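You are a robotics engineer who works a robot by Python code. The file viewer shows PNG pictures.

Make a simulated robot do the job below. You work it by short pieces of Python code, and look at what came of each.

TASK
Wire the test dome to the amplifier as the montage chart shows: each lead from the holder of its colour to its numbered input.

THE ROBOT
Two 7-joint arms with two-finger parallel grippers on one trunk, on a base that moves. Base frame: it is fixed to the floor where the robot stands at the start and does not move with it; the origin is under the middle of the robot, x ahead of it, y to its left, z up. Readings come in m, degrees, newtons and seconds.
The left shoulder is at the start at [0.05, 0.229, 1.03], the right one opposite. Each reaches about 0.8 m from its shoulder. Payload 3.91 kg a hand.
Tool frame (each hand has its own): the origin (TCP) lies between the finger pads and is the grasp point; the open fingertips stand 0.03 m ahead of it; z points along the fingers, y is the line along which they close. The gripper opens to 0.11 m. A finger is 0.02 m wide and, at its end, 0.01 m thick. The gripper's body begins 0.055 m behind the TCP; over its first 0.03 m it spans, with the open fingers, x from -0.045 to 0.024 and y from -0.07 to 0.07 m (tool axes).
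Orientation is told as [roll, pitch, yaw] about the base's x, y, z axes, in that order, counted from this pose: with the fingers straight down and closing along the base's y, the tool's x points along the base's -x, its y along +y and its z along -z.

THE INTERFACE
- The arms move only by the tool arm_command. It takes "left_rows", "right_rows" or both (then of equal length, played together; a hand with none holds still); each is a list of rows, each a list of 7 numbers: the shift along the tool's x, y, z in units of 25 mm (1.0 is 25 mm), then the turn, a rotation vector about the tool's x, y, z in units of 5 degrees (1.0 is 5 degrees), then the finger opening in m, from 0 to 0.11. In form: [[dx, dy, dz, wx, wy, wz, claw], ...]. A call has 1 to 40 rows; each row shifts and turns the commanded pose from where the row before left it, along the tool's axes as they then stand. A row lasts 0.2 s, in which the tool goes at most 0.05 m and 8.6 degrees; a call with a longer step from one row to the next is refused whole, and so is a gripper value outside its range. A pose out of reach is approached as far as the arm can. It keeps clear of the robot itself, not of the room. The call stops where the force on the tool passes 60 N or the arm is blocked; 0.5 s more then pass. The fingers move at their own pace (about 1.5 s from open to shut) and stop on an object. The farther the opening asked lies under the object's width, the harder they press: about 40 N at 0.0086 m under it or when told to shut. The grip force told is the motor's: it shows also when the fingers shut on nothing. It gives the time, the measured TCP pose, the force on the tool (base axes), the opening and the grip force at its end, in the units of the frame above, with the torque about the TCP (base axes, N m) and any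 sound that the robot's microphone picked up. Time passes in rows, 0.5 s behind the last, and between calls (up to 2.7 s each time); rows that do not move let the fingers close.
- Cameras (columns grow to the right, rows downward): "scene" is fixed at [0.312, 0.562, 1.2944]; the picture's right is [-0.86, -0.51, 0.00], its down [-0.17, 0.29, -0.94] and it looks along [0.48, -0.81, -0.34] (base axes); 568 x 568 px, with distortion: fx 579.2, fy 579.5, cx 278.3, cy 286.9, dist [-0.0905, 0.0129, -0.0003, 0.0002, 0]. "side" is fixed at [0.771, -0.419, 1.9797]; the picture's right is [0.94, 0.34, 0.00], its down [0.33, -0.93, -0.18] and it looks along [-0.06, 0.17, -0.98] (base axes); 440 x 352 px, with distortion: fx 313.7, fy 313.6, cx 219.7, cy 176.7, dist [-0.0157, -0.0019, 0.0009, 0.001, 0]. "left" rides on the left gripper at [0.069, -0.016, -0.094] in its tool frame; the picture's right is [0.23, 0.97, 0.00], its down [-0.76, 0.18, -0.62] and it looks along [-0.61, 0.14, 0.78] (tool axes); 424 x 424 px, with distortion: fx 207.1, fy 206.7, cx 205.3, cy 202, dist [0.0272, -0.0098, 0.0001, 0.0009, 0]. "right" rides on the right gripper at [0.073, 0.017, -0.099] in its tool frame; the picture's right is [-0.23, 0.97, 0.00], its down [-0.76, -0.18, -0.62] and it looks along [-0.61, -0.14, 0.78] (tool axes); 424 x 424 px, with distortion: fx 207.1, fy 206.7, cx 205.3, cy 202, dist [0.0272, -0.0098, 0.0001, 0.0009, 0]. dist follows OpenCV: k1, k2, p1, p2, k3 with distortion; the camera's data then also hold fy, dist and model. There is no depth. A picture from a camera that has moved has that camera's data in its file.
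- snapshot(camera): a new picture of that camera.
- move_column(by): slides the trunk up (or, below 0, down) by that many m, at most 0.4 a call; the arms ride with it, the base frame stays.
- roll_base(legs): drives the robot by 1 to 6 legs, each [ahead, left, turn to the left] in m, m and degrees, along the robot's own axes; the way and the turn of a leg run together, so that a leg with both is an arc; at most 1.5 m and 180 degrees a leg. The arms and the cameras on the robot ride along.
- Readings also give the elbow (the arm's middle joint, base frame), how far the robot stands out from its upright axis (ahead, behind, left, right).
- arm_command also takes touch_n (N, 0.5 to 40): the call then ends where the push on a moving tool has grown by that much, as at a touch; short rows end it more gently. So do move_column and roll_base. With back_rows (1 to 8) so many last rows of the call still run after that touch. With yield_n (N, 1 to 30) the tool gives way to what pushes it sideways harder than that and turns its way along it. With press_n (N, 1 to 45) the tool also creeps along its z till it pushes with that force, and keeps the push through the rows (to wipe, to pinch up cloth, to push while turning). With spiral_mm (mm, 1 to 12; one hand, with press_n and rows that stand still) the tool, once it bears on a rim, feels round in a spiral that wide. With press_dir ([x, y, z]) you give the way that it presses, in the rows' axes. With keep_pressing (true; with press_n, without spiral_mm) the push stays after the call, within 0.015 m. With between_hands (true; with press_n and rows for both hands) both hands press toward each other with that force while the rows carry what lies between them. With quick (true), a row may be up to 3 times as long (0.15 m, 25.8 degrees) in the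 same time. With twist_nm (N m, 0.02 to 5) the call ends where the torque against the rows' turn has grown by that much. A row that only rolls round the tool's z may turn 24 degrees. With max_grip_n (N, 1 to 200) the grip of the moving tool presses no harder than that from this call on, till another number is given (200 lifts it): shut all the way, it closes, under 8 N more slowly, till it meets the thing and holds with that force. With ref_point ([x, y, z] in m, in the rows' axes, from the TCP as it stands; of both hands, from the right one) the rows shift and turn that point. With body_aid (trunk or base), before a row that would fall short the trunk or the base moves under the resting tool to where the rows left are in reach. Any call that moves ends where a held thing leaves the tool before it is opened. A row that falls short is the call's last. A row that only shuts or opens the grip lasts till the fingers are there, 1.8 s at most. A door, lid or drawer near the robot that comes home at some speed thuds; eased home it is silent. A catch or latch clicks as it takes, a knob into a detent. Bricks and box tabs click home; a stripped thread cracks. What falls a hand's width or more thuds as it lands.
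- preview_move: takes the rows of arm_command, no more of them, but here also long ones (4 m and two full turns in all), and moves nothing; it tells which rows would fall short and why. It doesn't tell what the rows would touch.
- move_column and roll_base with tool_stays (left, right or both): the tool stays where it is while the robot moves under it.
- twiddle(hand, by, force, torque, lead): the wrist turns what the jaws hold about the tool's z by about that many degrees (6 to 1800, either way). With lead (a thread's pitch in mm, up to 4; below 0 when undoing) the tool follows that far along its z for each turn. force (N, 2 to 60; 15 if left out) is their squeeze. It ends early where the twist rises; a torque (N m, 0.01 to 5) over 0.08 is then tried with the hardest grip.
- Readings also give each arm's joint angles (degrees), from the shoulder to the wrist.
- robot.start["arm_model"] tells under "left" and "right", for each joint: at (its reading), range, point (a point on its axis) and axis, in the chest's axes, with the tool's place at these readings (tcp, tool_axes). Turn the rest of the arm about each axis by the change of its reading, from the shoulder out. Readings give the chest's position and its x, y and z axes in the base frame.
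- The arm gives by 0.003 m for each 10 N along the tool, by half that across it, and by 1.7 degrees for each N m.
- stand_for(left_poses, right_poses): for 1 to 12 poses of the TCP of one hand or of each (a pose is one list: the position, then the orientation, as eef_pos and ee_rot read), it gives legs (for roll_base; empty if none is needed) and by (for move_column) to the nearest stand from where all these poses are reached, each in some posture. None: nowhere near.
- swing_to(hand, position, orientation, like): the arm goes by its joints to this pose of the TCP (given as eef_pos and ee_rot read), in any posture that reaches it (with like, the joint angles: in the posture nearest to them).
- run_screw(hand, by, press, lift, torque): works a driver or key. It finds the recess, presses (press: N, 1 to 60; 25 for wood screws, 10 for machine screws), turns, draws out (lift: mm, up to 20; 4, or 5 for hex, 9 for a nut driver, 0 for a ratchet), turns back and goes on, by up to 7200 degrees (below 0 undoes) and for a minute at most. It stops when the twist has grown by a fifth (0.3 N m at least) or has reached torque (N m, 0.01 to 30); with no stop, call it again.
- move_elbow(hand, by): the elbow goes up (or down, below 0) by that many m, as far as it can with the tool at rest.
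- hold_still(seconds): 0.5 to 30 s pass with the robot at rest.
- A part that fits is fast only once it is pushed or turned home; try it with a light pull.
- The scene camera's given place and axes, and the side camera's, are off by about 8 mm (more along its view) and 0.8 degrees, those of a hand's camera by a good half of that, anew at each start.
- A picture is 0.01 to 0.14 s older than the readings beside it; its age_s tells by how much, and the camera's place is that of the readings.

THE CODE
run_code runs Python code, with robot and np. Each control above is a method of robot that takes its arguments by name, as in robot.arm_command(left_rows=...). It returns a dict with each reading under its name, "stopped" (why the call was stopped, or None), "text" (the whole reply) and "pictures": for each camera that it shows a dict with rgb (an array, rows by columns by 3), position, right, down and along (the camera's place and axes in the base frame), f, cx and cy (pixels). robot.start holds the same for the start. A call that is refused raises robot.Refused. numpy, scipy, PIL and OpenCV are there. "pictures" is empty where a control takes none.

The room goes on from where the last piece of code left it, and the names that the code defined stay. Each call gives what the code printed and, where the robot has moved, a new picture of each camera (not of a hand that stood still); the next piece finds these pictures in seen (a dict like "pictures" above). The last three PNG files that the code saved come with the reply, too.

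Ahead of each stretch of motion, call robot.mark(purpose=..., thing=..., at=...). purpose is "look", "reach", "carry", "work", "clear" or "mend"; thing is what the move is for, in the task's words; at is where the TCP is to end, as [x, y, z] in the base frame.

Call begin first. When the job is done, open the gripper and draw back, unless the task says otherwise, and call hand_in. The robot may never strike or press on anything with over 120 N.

Request:
begin()

```text
The code runs in /workdir/runs/start0.
time_s: 0.0
left_eef_pos: [0.3526, -0.0009, 1.1804]
left_ee_rot: [0.0, 0.0, 0.0]
left_contact_force: [0.8, -0.1, -0.3]
left_moment: [0.01, 0.01, -0.03]
left_width: 0.1103
left_gripper_force: 0.0
left_joint angles: [129.8, 8.7, -77.2, 74.3, -53.5, 115.2, -101.2]
left_elbow: [0.2845, 0.2573, 1.2317]
right_eef_pos: [0.3493, -0.3993, 1.1775]
right_ee_rot: [0.0, 0.0, -0.1]
right_contact_force: [-0.1, 0.6, 0.1]
right_moment: [0.02, 0.0, -0.02]
right_width: 0.1097
right_gripper_force: 0.1
right_joint angles: [-6.1, 129.3, 34.2, 83.3, -50.0, 114.6, -163.2]
right_elbow: [0.0873, -0.4598, 1.2313]
trunk travel left (down, up): [-0.25, 0.253]
robot x, y, heading: [-0.002, 0.0005, -0.1]
stands out: [0.398, 0.295, 0.323, 0.532]
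chest position: [-0.0, 0.001, 1.0293]
chest axes: [[1.0, 0.0, 0.0], [0.0, 1.0, 0.0], [0.0, 0.0, 1.0]]
at 0 s; pictures: scene, right, left, side
```

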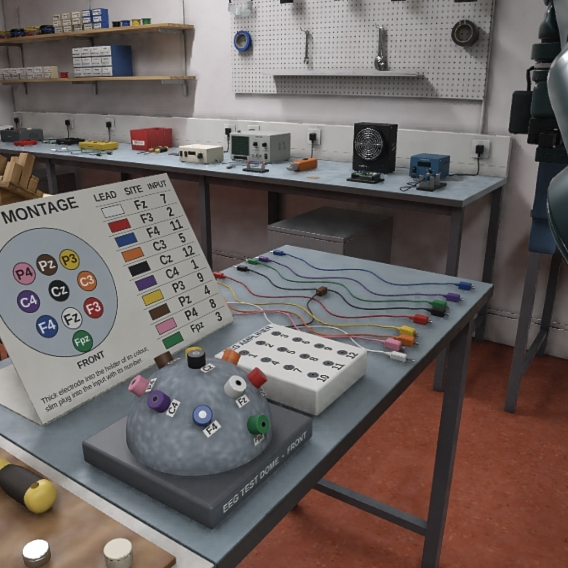

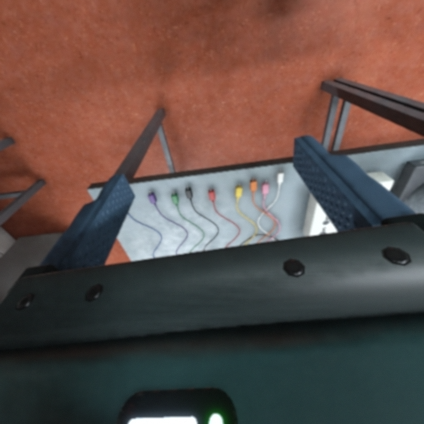

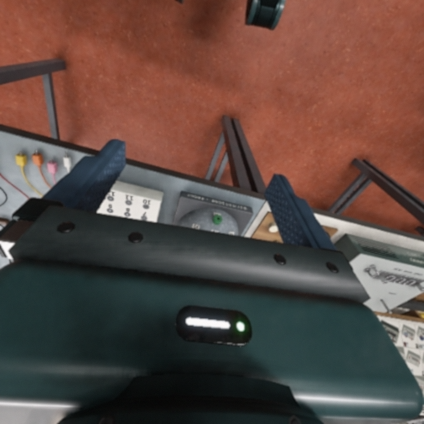

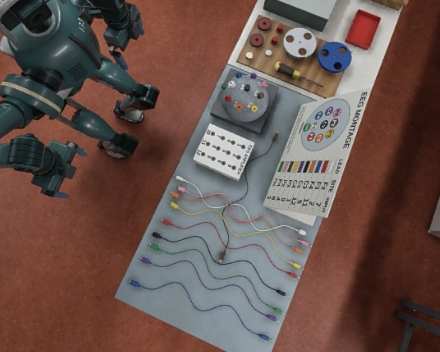

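```python
import cv2, json, os
from PIL import Image
print(robot.start.keys())
P=robot.start['pictures']
for k,v in P.items():
    print(k,{a:(b if a!='rgb' else b.shape) for a,b in v.items()})
print(robot.start['arm_model'])
def crop(img,x0,y0,x1,y1,s,name):
    c=img[y0:y1,x0:x1]
    c=cv2.resize(c,None,fx=s,fy=s,interpolation=cv2.INTER_CUBIC)
    Image.fromarray(c).save(name)
crop(P['scene']['rgb'],0,160,260,430,4,'a.png')
crop(P['scene']['rgb'],70,300,380,540,4,'b.png')
crop(P['side']['rgb'],100,50,360,352,4,'c.png')
print(os.getcwd(), os.listdir('.'))
```

```text
dict_keys(['stopped', 'text', 'time_s', 'left_eef_pos', 'left_ee_rot', 'left_contact_force', 'left_moment', 'left_width', 'left_gripper_force', 'left_joint angles', 'left_elbow', 'right_eef_pos', 'right_ee_rot', 'right_contact_force', 'right_moment', 'right_width', 'right_gripper_force', 'right_joint angles', 'right_elbow', 'trunk travel left (down, up)', 'robot x, y, heading', 'stands out', 'chest position', 'chest axes', 'pictures', 'arm_model'])
scene {'position': array([0.312 , 0.562 , 1.2944]), 'right': array([-0.8617, -0.5075,  0.    ]), 'down': array([-0.1709,  0.2901, -0.9416]), 'along': array([ 0.4779, -0.8114, -0.3367]), 'f': 579.2, 'cx': 278.3, 'cy': 286.9, 'fy': 579.5, 'dist': array([-0.0905,  0.0129, -0.0003,  0.0002,  0.    ]), 'model': 'radial', 'age_s': 0.038, 'rgb': (568, 568, 3)}
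right {'position': array([ 0.2743, -0.3821,  1.2771]), 'right': array([2.255e-01, 9.742e-01, 3.000e-04]), 'down': array([ 0.7611, -0.1763,  0.6242]), 'along': array([ 0.6082, -0.1406, -0.7813]), 'f': 207.1, 'cx': 205.3, 'cy': 202.0, 'fy': 206.7, 'dist': array([ 0.0272, -0.0098,  0.0001,  0.0009,  0.    ]), 'model': 'radial', 'age_s': 0.036, 'rgb': (424, 424, 3)}
left {'position': array([ 0.2818, -0.0175,  1.2742]), 'right': array([-2.283e-01,  9.736e-01, -9.000e-04]), 'down': array([0.7606, 0.1789, 0.6241]), 'along': array([ 0.6078,  0.1417, -0.7813]), 'f': 207.1, 'cx': 205.3, 'cy': 202.0, 'fy': 206.7, 'dist': array([ 0.0272, -0.0098,  0.0001,  0.0009,  0.    ]), 'model': 'radial', 'age_s': 0.033, 'rgb': (424, 424, 3)}
side {'position': array([ 0.771 , -0.419 ,  1.9797]), 'right': array([0.9416, 0.3367, 0.    ]), 'down': array([ 0.3315, -0.9269, -0.1762]), 'along': array([-0.0593,  0.1659, -0.9843]), 'f': 313.7, 'cx': 219.7, 'cy': 176.7, 'fy': 313.6, 'dist': array([-0.0157, -0.0019,  0.0009,  0.001 ,  0.    ]), 'model': 'radial', 'age_s': 0.043, 'rgb': (352, 440, 3)}
{'left': {'at': [129.84, 8.65, -77.18, 74.33, -53.5, 115.16, -101.21], 'range': [[-66.0, 170.0], [-23.0, 147.0], [-147.0, 147.0], [2.0, 144.0], [-164.0, 164.0], [-115.0, 115.0], [-172.0, 172.0]], 'point': [[0.05, 0.1646, 0.0], [0.05, 0.229, 0.0], [0.1206, 0.243, 0.0589], [0.2847, 0.2564, 0.2016], [0.3165, 0.1793, 0.2532], [0.3525, -0.0018, 0.3401], [0.3525, -0.0018, 0.2851]], 'axis': [[0.0, -1.0, 0.0], [-0.6406, 0.0, 0.7679], [-0.7591, -0.1504, -0.6333], [0.6503, -0.2194, -0.7273], [-0.1767, 0.8875, -0.4256], [0.9808, 0.1952, 0.0001], [-0.0002, 0.0005, 1.0]], 'slides': [False, False, False, False, False, False, False], 'tcp': [0.3525, -0.0019, 0.1501], 'tool_axes': [[-1.0, -0.0008, -0.0002], [-0.0008, 1.0, -0.0005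], [0.0002, -0.0005, -1.0]]}, 'right': {'at': [-6.12, 129.28, 34.17, 83.26, -49.96, 114.56, -163.22], 'range': [[-66.0, 170.0], [-23.0, 147.0], [-147.0, 147.0], [2.0, 144.0], [-164.0, 164.0], [-115.0, 115.0], [-172.0, 172.0]], 'point': [[0.05, -0.1646, 0.0], [0.05, -0.229, 0.0], [0.0563, -0.301, 0.0585], [0.0883, -0.4619, 0.202], [0.1712, -0.4529, 0.2536], [0.3489, -0.3994, 0.3384], [0.3489, -0.3993, 0.2834]], 'axis': [[0.0, -1.0, 0.0], [-0.9943, 0.0, 0.1066], [0.0675, -0.7741, 0.6295], [-0.4902, 0.5238, 0.6966], [0.8709, 0.2623, 0.4156], [-0.2886, 0.9574, 0.0004], [-0.0001, 0.0004, -1.0]], 'slides': [False, False, False, False, False, False, False], 'tcp': [0.3488, -0.3993, 0.1484], 'tool_axes': [[-1.0, 0.0001, 0.0001], [0.0001, 1.0, 0.0004], [-0.0001, 0.0004, -1.0]]}}
/workdir/runs/start0 ['now.json', '.link', '.new', 'a.png', '.mark', 'c.png', '.shown', 'printed.txt', 'pics', 'b.png']
at 0 s; pictures: a.png, b.png, c.png
```

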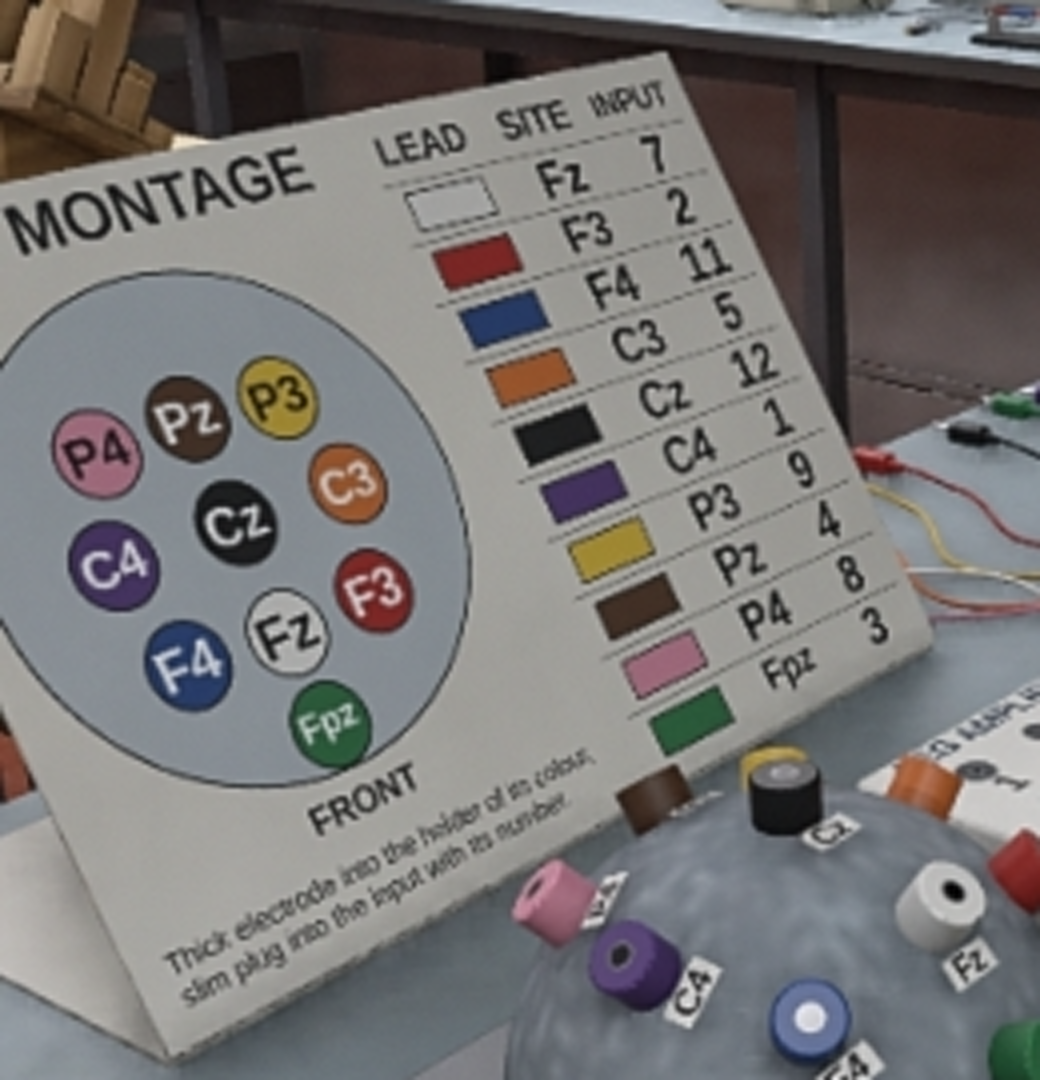

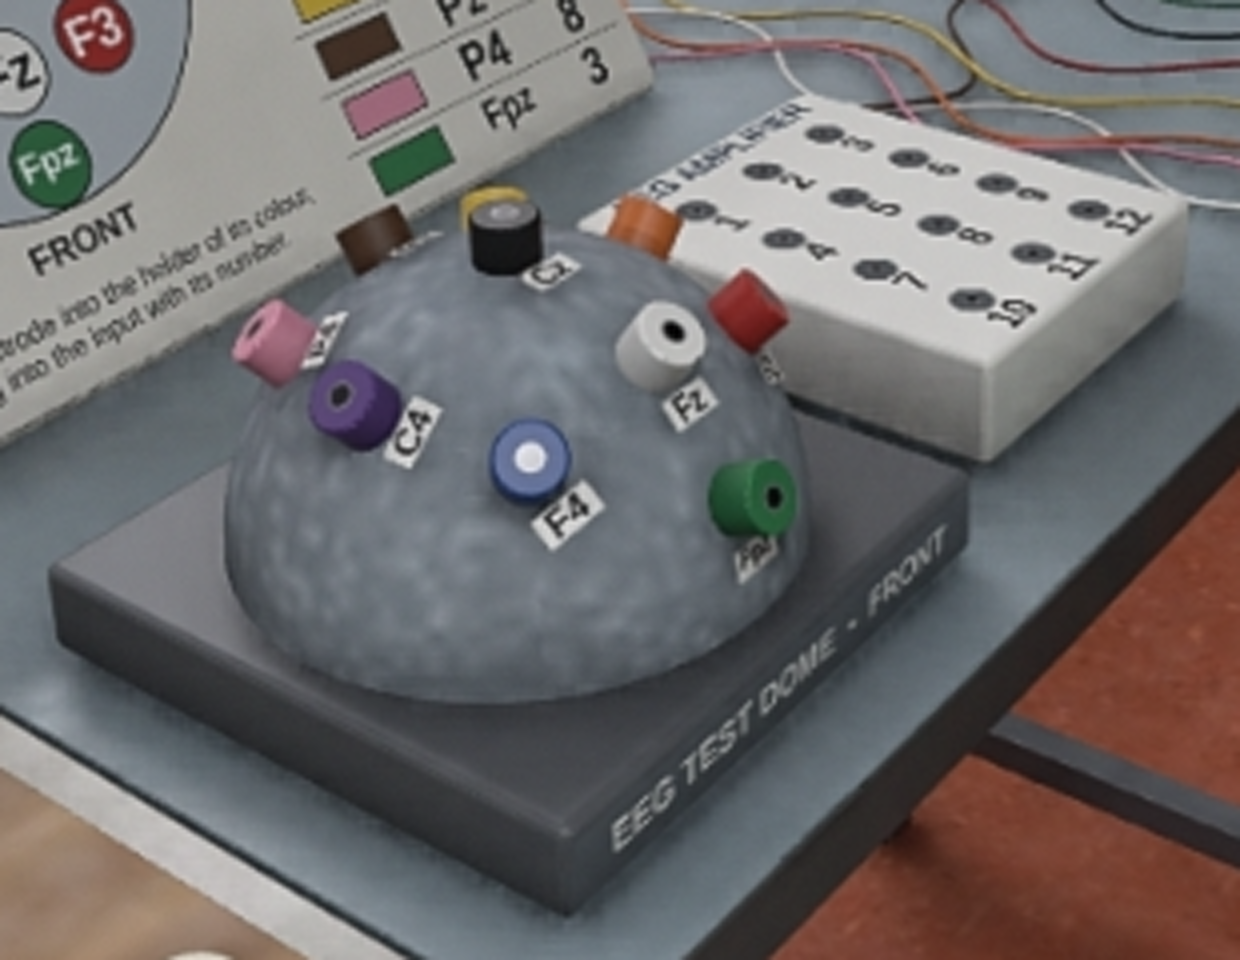

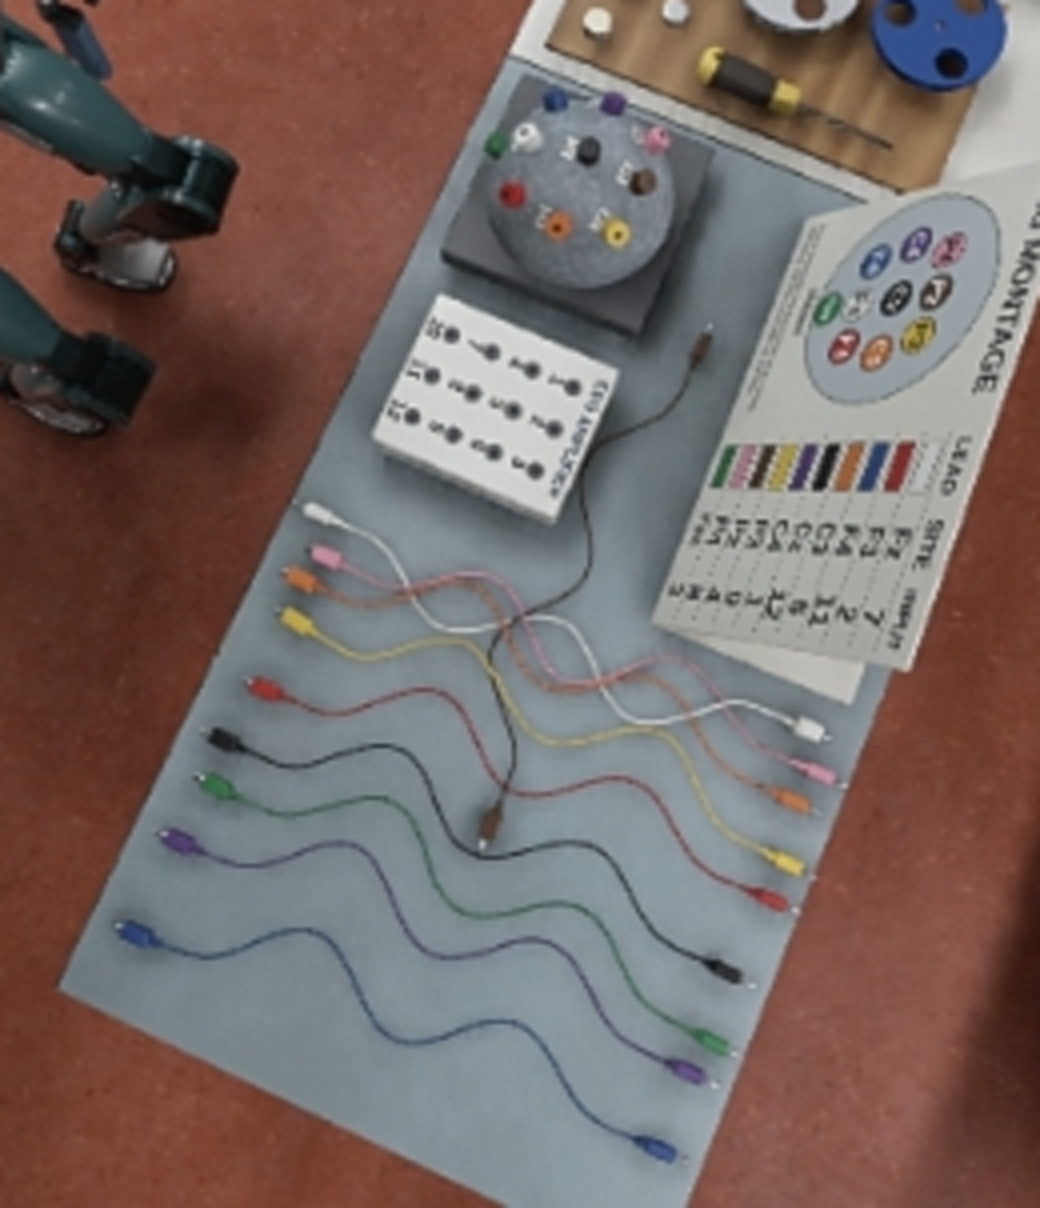

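```python
def snap(cam,n=1):
    acc=None
    for i in range(n):
        r=robot.snapshot(camera=cam)
        p=r['pictures'][cam]
        acc=p['rgb'].astype(np.float32) if acc is None else acc+p['rgb']
    p=dict(p); p['rgb']=np.clip(acc/n+0.5,0,255).astype(np.uint8); p['rgbf']=acc/n
    return p
import time
t=time.time()
S0=snap('scene',8); D0=snap('side',8); R0=snap('right',4); L0=snap('left',4)
print(time.time()-t)
print(robot.snapshot(camera='side')['text'])
crop(S0['rgb'],200,230,500,380,4,'a.png')
crop(D0['rgb'],110,160,330,352,6,'b.png')
crop(R0['rgb'],80,140,400,270,4,'c.png')
```

```text
14.73381519317627
taken
at 0 s; pictures: a.png, b.png, c.png
```

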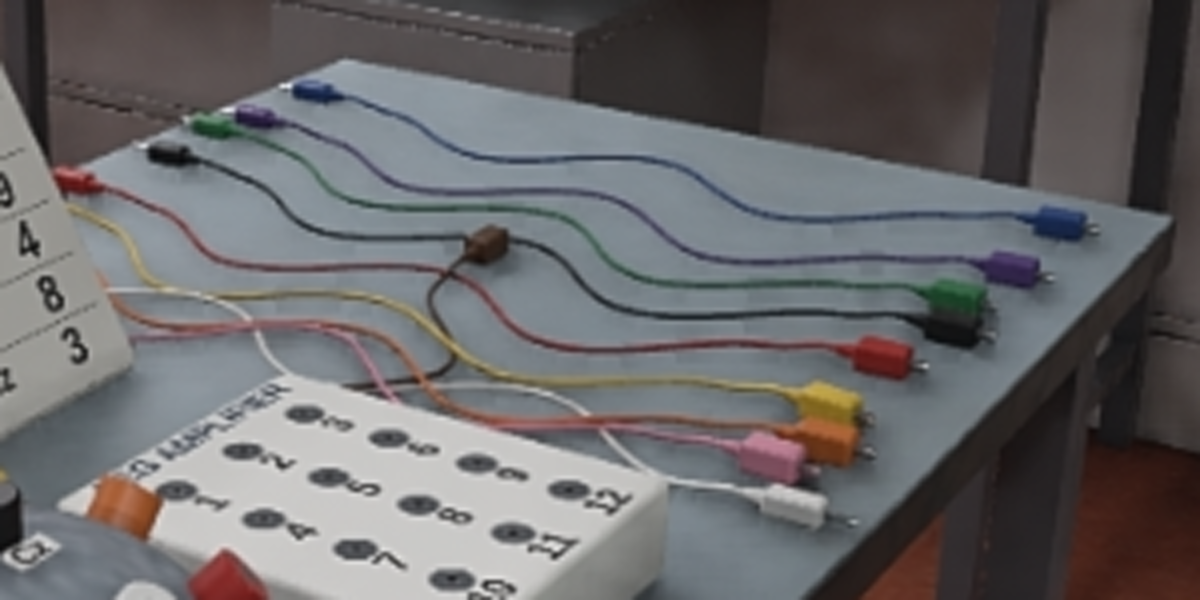

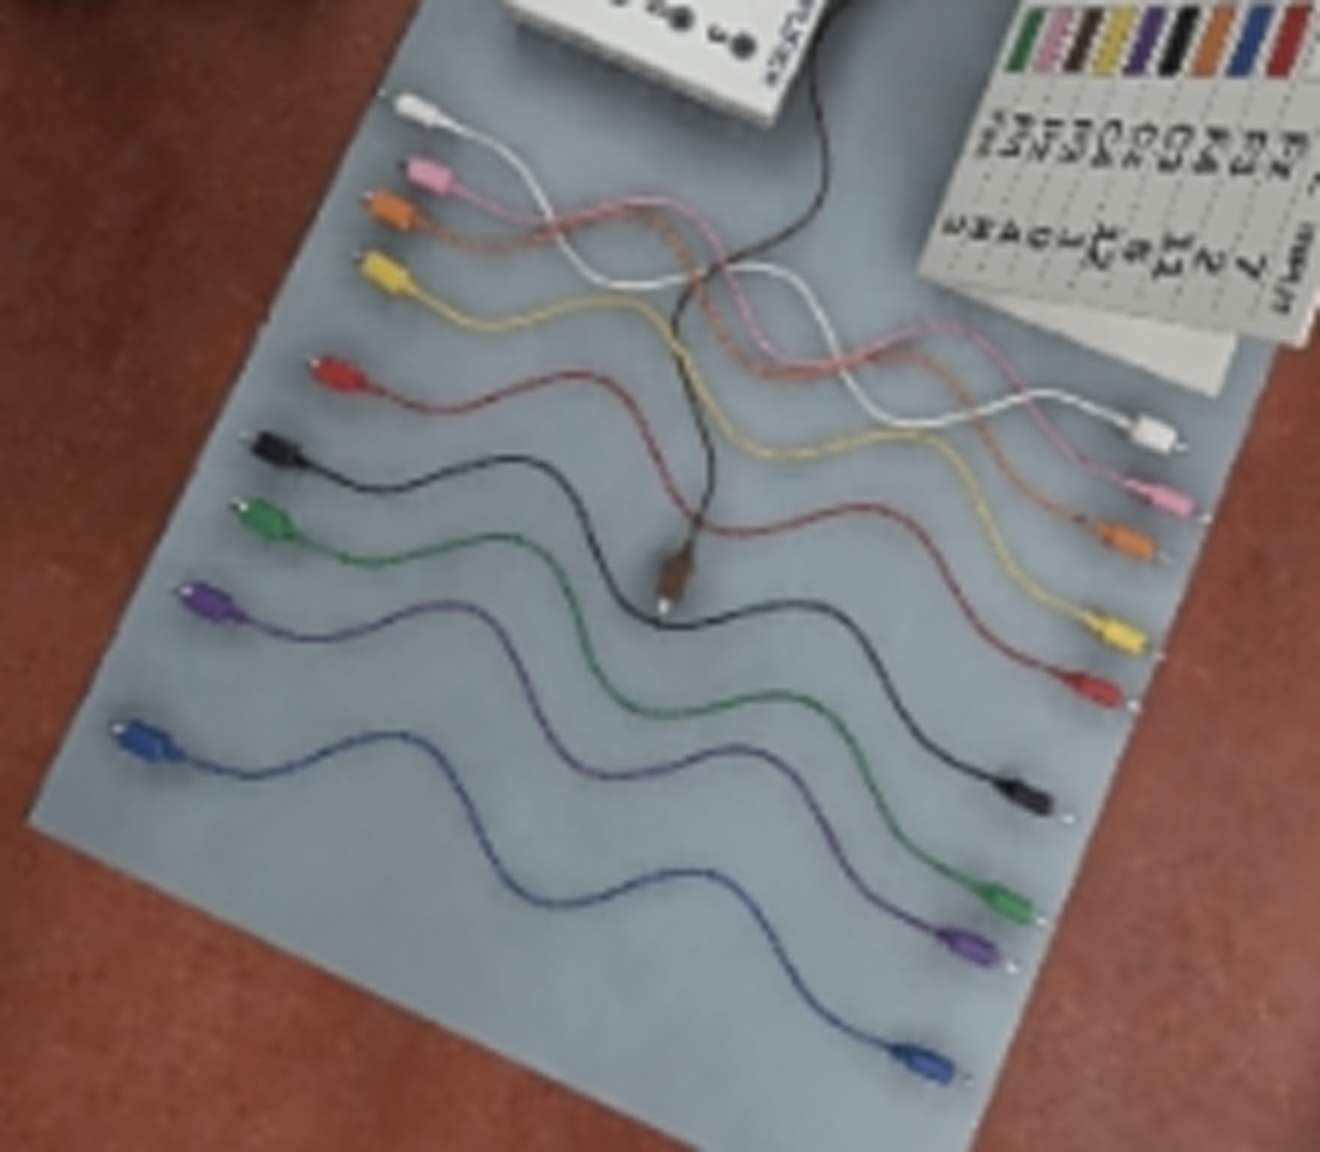

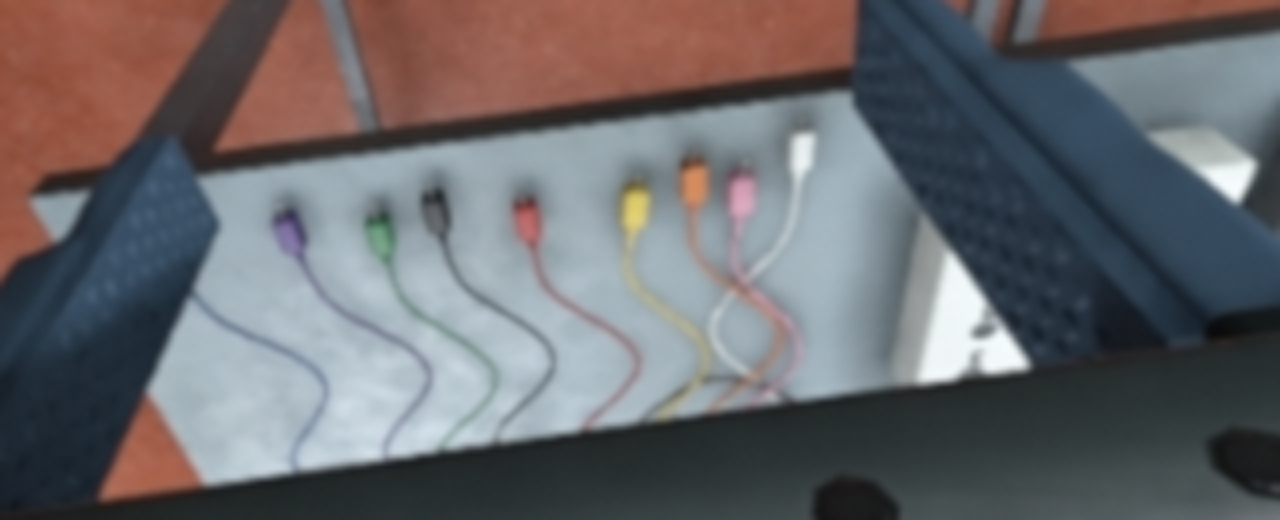

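```python
from scipy.spatial.transform import Rotation as Rot
from scipy.optimize import least_squares
np.set_printoptions(precision=4,suppress=True,linewidth=150)
def camR(p):
    M=np.stack([p['right'],p['down'],p['along']],1).astype(float)
    u,s,vt=np.linalg.svd(M); return u@vt
def Kof(p): return np.array([[p['f'],0,p['cx']],[0,p['fy'],p['cy']],[0,0,1.]])
def ray(p,uv):
    x=cv2.undistortPointsIter(np.array([[uv]],float),Kof(p),np.array(p['dist']),None,None,(cv2.TERM_CRITERIA_COUNT|cv2.TERM_CRITERIA_EPS,50,1e-10))[0,0]
    d=camR(p)@np.array([x[0],x[1],1.]); return np.array(p['position'],float),d/np.linalg.norm(d)
def proj(p,X):
    X=np.atleast_2d(X); c=(X-np.array(p['position']))@camR(p)
    x=c[:,0]/c[:,2]; y=c[:,1]/c[:,2]; k1,k2,p1,p2,k3=p['dist']; r2=x*x+y*y
    g=1+k1*r2+k2*r2*r2+k3*r2**3
    xd=x*g+2*p1*x*y+p2*(r2+2*x*x); yd=y*g+p1*(r2+2*y*y)+2*p2*x*y
    return np.stack([p['f']*xd+p['cx'],p['fy']*yd+p['cy']],1)
def onz(p,uv,z):
    o,d=ray(p,uv); return o+d*(z-o[2])/d[2]
def tri(obs):
    A=np.zeros((3,3));b=np.zeros(3);rs=[]
    for p,uv in obs:
        o,d=ray(p,uv);M=np.eye(3)-np.outer(d,d);A+=M;b+=M@o;rs.append((o,M))
    X=np.linalg.solve(A,b)
    return X,[round(float(np.linalg.norm(M@(X-o))),4) for o,M in rs]
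def cz(x0,y0,s): return lambda u,v:(x0+(u+0.5)/s-0.5,y0+(v+0.5)/s-0.5)
sa=cz(200,230,4); db=cz(110,160,6); sb=cz(70,300,4); dc=cz(100,50,4); rc=cz(80,140,4)
pts={'blueN':(sa(1060,222),db(143,740),None),'purpN':(sa(1012,268),db(207,602),rc(290,235)),'greenN':(sa(957,295),db(264,519),rc(380,236)),'blackN':(sa(953,328),db(275,450),rc(435,212)),
'redN':(sa(883,357),db(336,373),rc(527,220)),'yelN':(sa(832,402),db(384,272),rc(636,208)),'oraN':(sa(828,440),db(392,209),rc(695,183)),'pinkN':(sa(773,456),db(429,175),rc(741,193)),'whiteN':(sa(794,507),db(418,109),rc(802,150)),
'blueF':(sa(314,91),db(928,1064),None),'purpF':(sa(255,116),db(972,948),None),'greenF':(sa(211,126),db(1009,903),None),'blackF':(sa(168,153),db(1029,797),None),'brownT':(sa(488,245),db(676,577),None),
'corner':(sa(1172,216),db(28,822),rc(32,195)),
'in1':(sb(695,211),dc(572,387),None),'in3':(sb(824,133),dc(536,469),None),'in10':(sb(971,300),dc(451,334),None),'in12':(sb(1089,209),dc(412,416),None),
'Cz':(sb(505,212),dc(588,150),None),'Fz':(sb(673,331),dc(524,134),None),'F4':(sb(530,458),dc(554,97),None),'C4':(sb(341,396),dc(615,100),None),'Fpz':(sb(774,497),dc(491,143),None)}
for k,(a,b,c) in pts.items():
    print(k,*tri([(S0,a),(D0,b)]), *(tri([(S0,a),(R0,c)]) if c else ''))
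```

```text
blueN [ 0.5576 -0.6731  0.8743] [0.0056, 0.0056]
purpN [ 0.5629 -0.5909  0.8729] [0.0054, 0.0054] [ 0.5604 -0.584   0.8691] [0.0079, 0.0079]
greenN [ 0.5767 -0.5366  0.8733] [0.0056, 0.0056] [ 0.5739 -0.5292  0.8695] [0.0082, 0.0082]
blackN [ 0.5676 -0.4984  0.8706] [0.0055, 0.0055] [ 0.5649 -0.4909  0.8672] [0.0079, 0.0079]
redN [ 0.5855 -0.4449  0.8708] [0.0062, 0.0062] [ 0.5834 -0.4368  0.8676] [0.0078, 0.0078]
yelN [ 0.5899 -0.3807  0.8711] [0.0054, 0.0054] [ 0.5867 -0.3697  0.8701] [0.007, 0.007]
oraN [ 0.58   -0.3443  0.869 ] [0.0048, 0.0048] [ 0.5764 -0.3331  0.869 ] [0.0064, 0.0064]
pinkN [ 0.5944 -0.3174  0.8689] [0.0059, 0.0059] [ 0.5914 -0.3066  0.8681] [0.007, 0.007]
whiteN [ 0.5727 -0.2821  0.8651] [0.0053, 0.0053] [ 0.5693 -0.2704  0.8658] [0.0063, 0.0063]
blueF [ 1.0325 -0.6824  0.8739] [0.0112, 0.0112]
purpF [ 1.0367 -0.6171  0.8733] [0.0113, 0.0113]
greenF [ 1.0494 -0.5874  0.8724] [0.0119, 0.0119]
blackF [ 1.0427 -0.5298  0.8718] [0.0118, 0.0118]
brownT [ 0.8126 -0.4856  0.8716] [0.0081, 0.0081]
corner [ 0.5103 -0.7388  0.8663] [0.0042, 0.0042] [ 0.5034 -0.7286  0.8629] [0.0107, 0.0107]
in1 [ 0.7539 -0.1019  0.9026] [0.0094, 0.0094]
in3 [ 0.7474 -0.1845  0.905 ] [0.0081, 0.0081]
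in10 [ 0.6341 -0.0937  0.9017] [0.0069, 0.0069]
in12 [ 0.6274 -0.1774  0.904 ] [0.0064, 0.0064]
Cz [0.701  0.075  0.9895] [0.0096, 0.0096]
Fz [0.6412 0.0787 0.9692] [0.0078, 0.0078]
F4 [0.6525 0.1308 0.9511] [0.0086, 0.0086]
C4 [0.7061 0.1435 0.9598] [0.0104, 0.0104]
Fpz [0.6089 0.0803 0.9258] [0.006, 0.006]
at 0 s; pictures: none, as the robot has not moved
```

```python
crop(D0['rgb'],0,0,230,230,5,'a.png')
crop(L0['rgb'],0,0,424,300,3,'b.png')
crop(R0['rgb'],0,0,424,300,3,'c.png')
print(robot.start['text'])
print([m for m in dir(robot) if not m.startswith('_')])
```

```text
time_s: 0.0
left_eef_pos: [0.3526, -0.0009, 1.1804]
left_ee_rot: [0.0, 0.0, 0.0]
left_contact_force: [0.8, -0.1, -0.3]
left_moment: [0.01, 0.01, -0.03]
left_width: 0.1103
left_gripper_force: 0.0
left_joint angles: [129.8, 8.7, -77.2, 74.3, -53.5, 115.2, -101.2]
left_elbow: [0.2845, 0.2573, 1.2317]
right_eef_pos: [0.3493, -0.3993, 1.1775]
right_ee_rot: [0.0, 0.0, -0.1]
right_contact_force: [-0.1, 0.6, 0.1]
right_moment: [0.02, 0.0, -0.02]
right_width: 0.1097
right_gripper_force: 0.1
right_joint angles: [-6.1, 129.3, 34.2, 83.3, -50.0, 114.6, -163.2]
right_elbow: [0.0873, -0.4598, 1.2313]
trunk travel left (down, up): [-0.25, 0.253]
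robot x, y, heading: [-0.002, 0.0005, -0.1]
stands out: [0.398, 0.295, 0.323, 0.532]
chest position: [-0.0, 0.001, 1.0293]
chest axes: [[1.0, 0.0, 0.0], [0.0, 1.0, 0.0], [0.0, 0.0, 1.0]]
['Refused', 'start']
at 0 s; pictures: a.png, b.png, c.png
```

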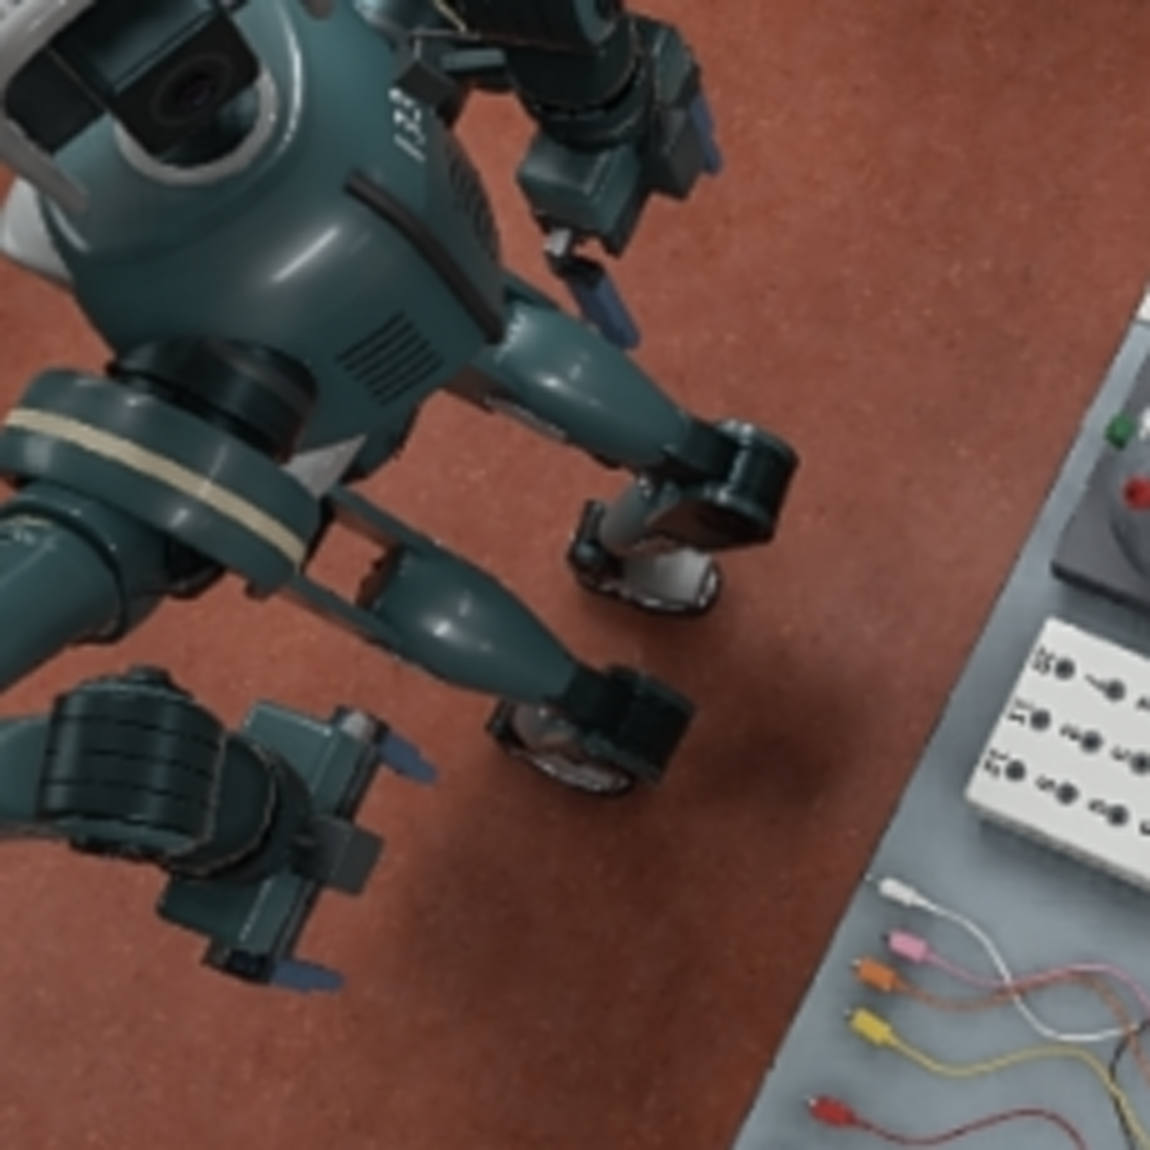

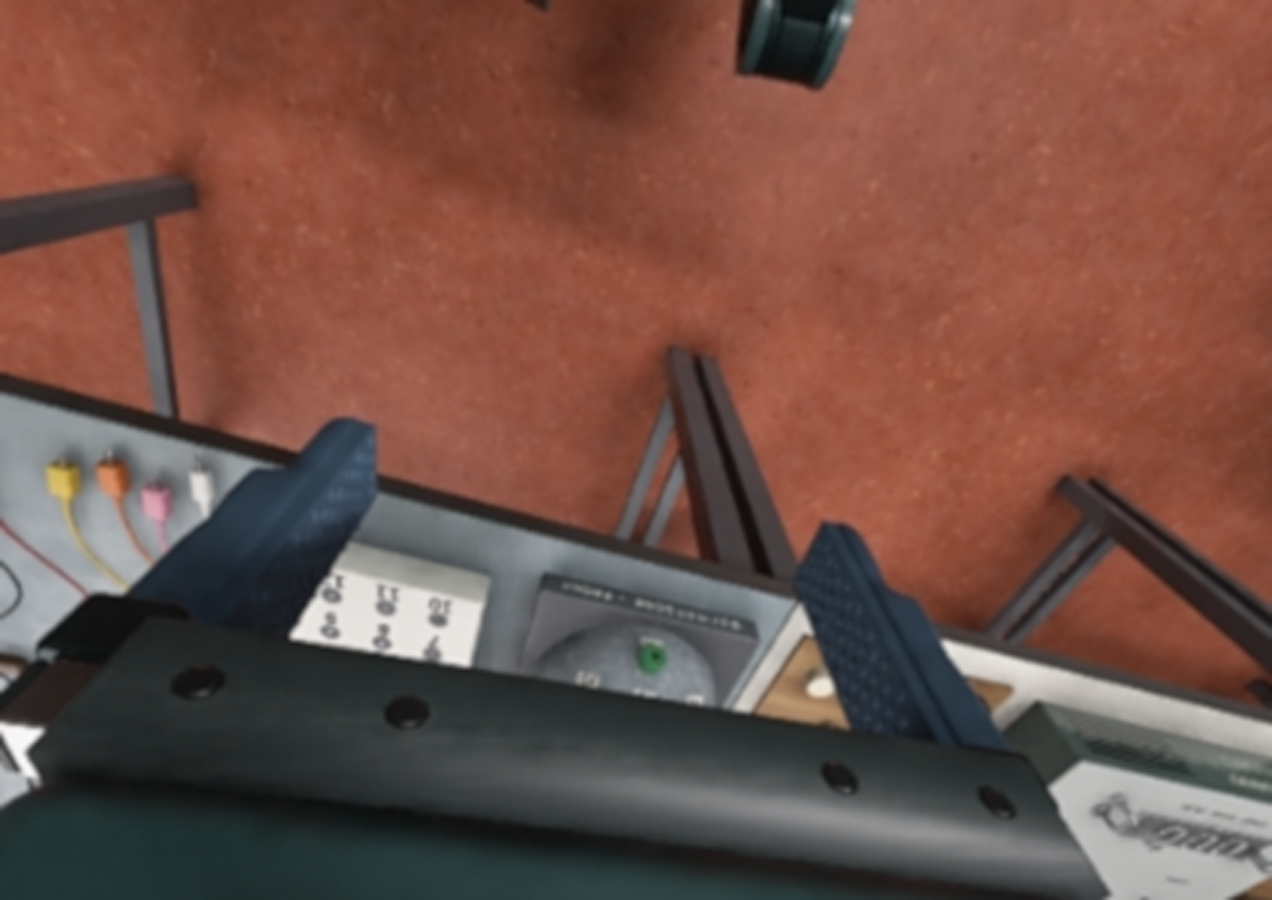

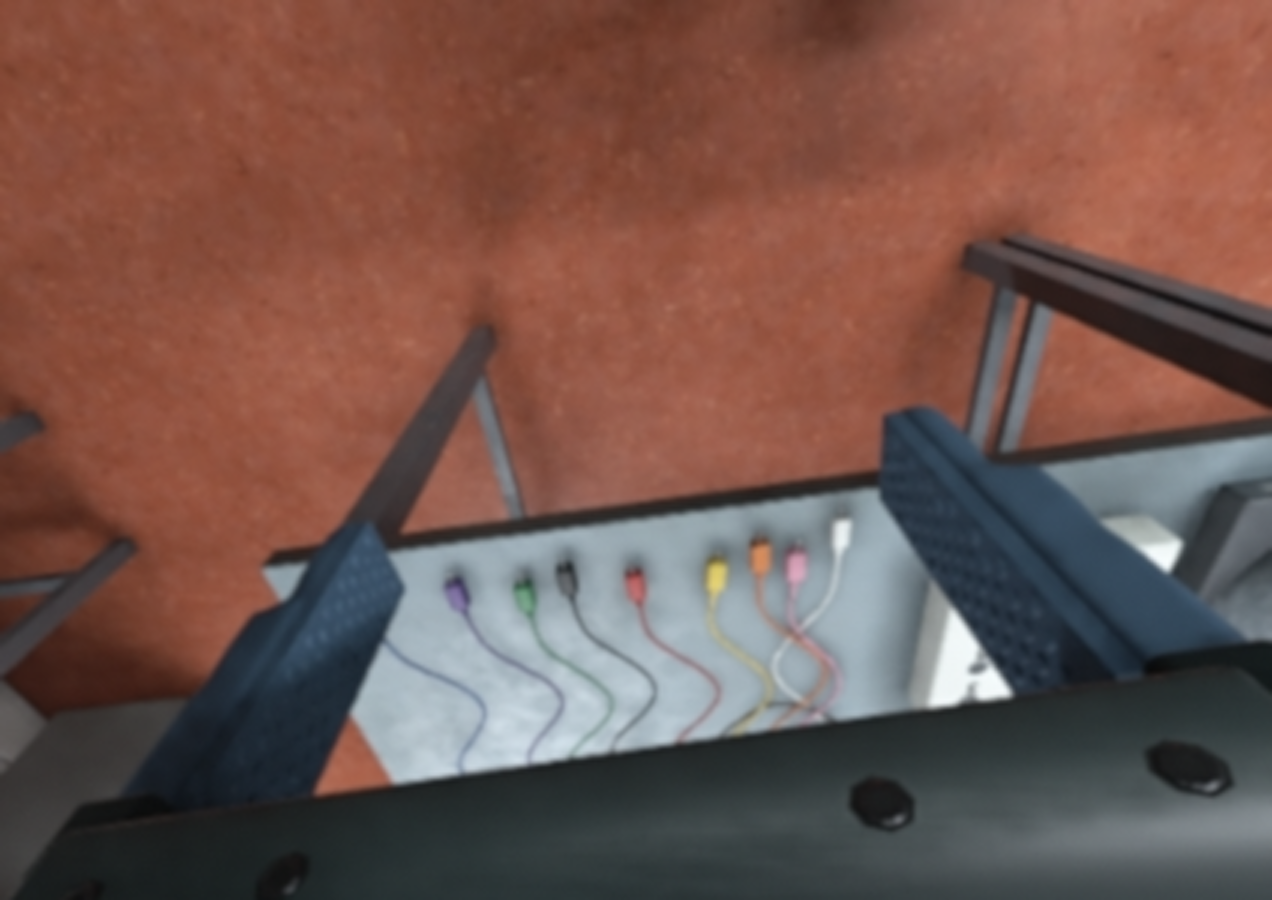

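```python
AM=robot.start['arm_model']
def rod(a,t):
    a=np.asarray(a,float);a=a/np.linalg.norm(a);K=np.array([[0,-a[2],a[1]],[a[2],0,-a[0]],[-a[1],a[0],0]])
    return np.eye(3)+np.sin(t)*K+(1-np.cos(t))*K@K
def fk(h,q,full=False):
    m=AM[h];R=np.eye(3);t=np.zeros(3);P=[];A=[]
    for i in range(7):
        p=np.array(m['point'][i]);a=np.array(m['axis'][i]);P.append(R@p+t);A.append(R@a/np.linalg.norm(a))
        Ri=rod(a,np.radians(q[i]-m['at'][i]));t=t+R@(p-Ri@p);R=R@Ri
    T=np.array(m['tool_axes']).T
    u,s,vt=np.linalg.svd(T);T=u@vt
    x=R@np.array(m['tcp'])+t
    return (x,R@T,np.array(P),np.array(A)) if full else (x,R@T)
R_0=np.diag([-1.,1,-1])
def rot2R(r): return Rot.from_euler('xyz',r,degrees=True).as_matrix()@R_0
def R2rot(R): return Rot.from_matrix(R@R_0.T).as_euler('xyz',degrees=True)
for h in ['left','right']:
    x,R,Pp,A=fk(h,AM[h]['at'],True);print(np.linalg.norm(Pp[3]-Pp[1]),np.linalg.norm(Pp[5]-Pp[3]),np.linalg.norm(x-Pp[5]))
    x,R,Pp,A=fk(h,[0]*7,True);print(x,R,Pp,A)
zt=0.865
for nm,uv in [('nearR',db(28,822)),('nearL',dc(510,58)),('far1',db(970,1150)),('far2',db(1275,345)),('chartfrontR',dc(655,622)),('chartfrontL',dc(808,218)),('chartbackR',dc(852,702)),('brownS',dc(701,350)),('brownT',db(676,577)),
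   ('whiteF',db(1154,433)),('pinkF',db(1168,497)),('oraF',db(1131,541)),('yelF',db(1122,634)),('redF',db(1098,688)),('blackF',db(1029,797)),('blueF',db(928,1064)),('blueN',db(143,740)),('whiteN',db(418,109))]:
    print(nm,onz(D0,uv,zt))
print('chart top R',tri([(S0,(166.5,172.5)),(D0,dc(910,668))]))
print('knee',tri([(L0,(265,25)),(D0,(157,97))]))
```

```text
0.3106081293205315 0.300742963342453 0.19000002631578766
[ 0.0498  0.229  -0.8   ] [[-1.     -0.0001 -0.0002]
 [-0.0001  1.      0.0001]
 [ 0.0002  0.0001 -1.    ]] [[ 0.05    0.1646  0.    ]
 [ 0.05    0.229   0.    ]
 [ 0.05    0.229  -0.093 ]
 [ 0.0699  0.229  -0.31  ]
 [ 0.0499  0.229  -0.406 ]
 [ 0.0498  0.229  -0.61  ]
 [ 0.0498  0.229  -0.665 ]] [[ 0.     -1.      0.    ]
 [ 1.      0.     -0.0001]
 [ 0.     -0.      1.    ]
 [ 0.     -1.     -0.0001]
 [ 0.0001  0.      1.    ]
 [ 0.0001 -1.     -0.0001]
 [ 0.0002 -0.0001  1.    ]]
0.31066589771006403 0.30070512133982685 0.19000005263157163
[ 0.0499 -0.2291 -0.8001] [[-1.      0.     -0.    ]
 [ 0.      1.     -0.0001]
 [ 0.     -0.0001 -1.    ]] [[ 0.05   -0.1646  0.    ]
 [ 0.05   -0.229   0.    ]
 [ 0.05   -0.229  -0.093 ]
 [ 0.07   -0.229  -0.31  ]
 [ 0.05   -0.229  -0.406 ]
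 [ 0.05   -0.229  -0.6101]
 [ 0.05   -0.229  -0.6651]] [[ 0.     -1.      0.    ]
 [-1.      0.     -0.    ]
 [ 0.      0.     -1.    ]
 [-0.     -1.      0.    ]
 [ 0.     -0.     -1.    ]
 [-0.     -1.      0.0001]
 [-0.     -0.0001 -1.    ]]
nearR [ 0.5058 -0.7406  0.865 ]
nearL [0.5816 0.1954 0.865 ]
far1 [ 1.0602 -0.7242  0.865 ]
far2 [ 1.093  -0.2458  0.865 ]
chartfrontR [ 0.8844 -0.2755  0.865 ]
chartfrontL [0.901  0.1351 0.865 ]
chartbackR [ 1.0696 -0.284   0.865 ]
brownS [ 0.8457 -0.0225  0.865 ]
brownT [ 0.8055 -0.4895  0.865 ]
whiteF [ 1.0408 -0.3186  0.865 ]
pinkF [ 1.0592 -0.3509  0.865 ]
oraF [ 1.0464 -0.382   0.865 ]
yelF [ 1.0569 -0.4335  0.865 ]
redF [ 1.0529 -0.4666  0.865 ]
blackF [ 1.034  -0.5365  0.865 ]
blueF [ 1.0245 -0.6898  0.865 ]
blueN [ 0.5503 -0.6771  0.865 ]
whiteN [ 0.5676 -0.2839  0.865 ]
chart top R (array([ 1.0373, -0.2748,  1.1299]), [0.01, 0.01])
knee (array([0.2115, 0.1553, 0.3892]), [0.0084, 0.0084])
at 0 s; pictures: none, as the robot has not moved
```

```python
da=cz(0,0,5)
for z in [0.8,0.9,1.0]:
    print('chest front',z,onz(D0,da(505,320),z),onz(D0,da(470,365),z),onz(D0,da(400,450),z))
print('thigh',onz(D0,da(520,310),0.6),onz(D0,da(690,420),0.45),onz(D0,da(795,470),0.4))
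st=robot.start
def toolcam(p,pos,rot):
    R=rot2R(rot);q=dict(p);q['position']=R.T@(np.array(p['position'])-np.array(pos))
    for k in ['right','down','along']: q[k]=R.T@np.array(p[k])
    return q
LT=toolcam(L0,st['left_eef_pos'],st['left_ee_rot']);RT=toolcam(R0,st['right_eef_pos'],st['right_ee_rot'])
for c in (LT,RT): print({k:c[k] for k in ['position','right','down','along']})
l3=cz(0,0,3)
for nm,uv in [('bodyL',(150,618)),('bodyR',(1030,757)),('bodyL2',(30,750)),('rackL',(92,597)),('rackL2',(0,700))]:
    print(nm,onz(LT,l3(*uv),-0.055))
for nm,uv in [('tipLa',(376,428)),('tipLb',(378,488)),('tipLout',(335,420)),('tipRa',(824,524)),('tipRb',(796,575)),('tipRout',(852,528))]:
    print(nm,onz(LT,l3(*uv),0.03))
for nm,uv in [('tipLa',(370,524)),('tipLb',(403,587)),('tipLout',(345,526)),('tipRa',(884,415)),('tipRb',(881,485)),('tipRout',(925,406))]:
    print(nm,onz(RT,l3(*uv),0.03))
crop(S0['rgb'],480,0,568,300,4,'a.png')
crop(D0['rgb'],0,120,100,210,10,'b.png')
crop(D0['rgb'],80,0,170,90,10,'c.png')
```

```text
chest front 0.8 [0.0795 0.06   0.8   ] [0.0686 0.0136 0.8   ] [ 0.0452 -0.0737  0.8   ]
chest front 0.9 [0.1381 0.0194 0.9   ] [ 0.1281 -0.0231  0.9   ] [ 0.1067 -0.1029  0.9   ]
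chest front 1.0 [ 0.1967 -0.0212  1.    ] [ 0.1876 -0.0597  1.    ] [ 0.1682 -0.1322  1.    ]
thigh [-0.0283  0.1557  0.6   ] [0.1052 0.1616 0.45  ] [0.2126 0.1648 0.4   ]
{'position': array([ 0.0708, -0.0166, -0.0938]), 'right': array([0.2283, 0.9736, 0.0009]), 'down': array([-0.7606,  0.1789, -0.6241]), 'along': array([-0.6078,  0.1417,  0.7813])}
{'position': array([ 0.075 ,  0.0171, -0.0996]), 'right': array([-0.2238,  0.9746, -0.0003]), 'down': array([-0.7614, -0.175 , -0.6242]), 'along': array([-0.6084, -0.1395,  0.7813])}
bodyL [ 0.0309 -0.0458 -0.055 ]
bodyR [ 0.0316  0.0339 -0.055 ]
bodyL2 [ 0.0105 -0.0606 -0.055 ]
rackL [ 0.0322 -0.0497 -0.055 ]
rackL2 [ 0.0176 -0.0608 -0.055 ]
tipLa [ 0.0092 -0.0534  0.03  ]
tipLb [-0.0048 -0.0531  0.03  ]
tipLout [ 0.009  -0.0615  0.03  ]
tipRa [0.0092 0.0465 0.03  ]
tipRb [-0.0057  0.0461  0.03  ]
tipRout [0.0096 0.0532 0.03  ]
tipLa [ 0.0123 -0.0582  0.03  ]
tipLb [-0.007  -0.0587  0.03  ]
tipLout [ 0.0132 -0.0643  0.03  ]
tipRa [0.0124 0.061  0.03  ]
tipRb [-0.0045  0.061   0.03  ]
tipRout [0.0125 0.0693 0.03  ]
at 0 s; pictures: a.png, b.png, c.png
```

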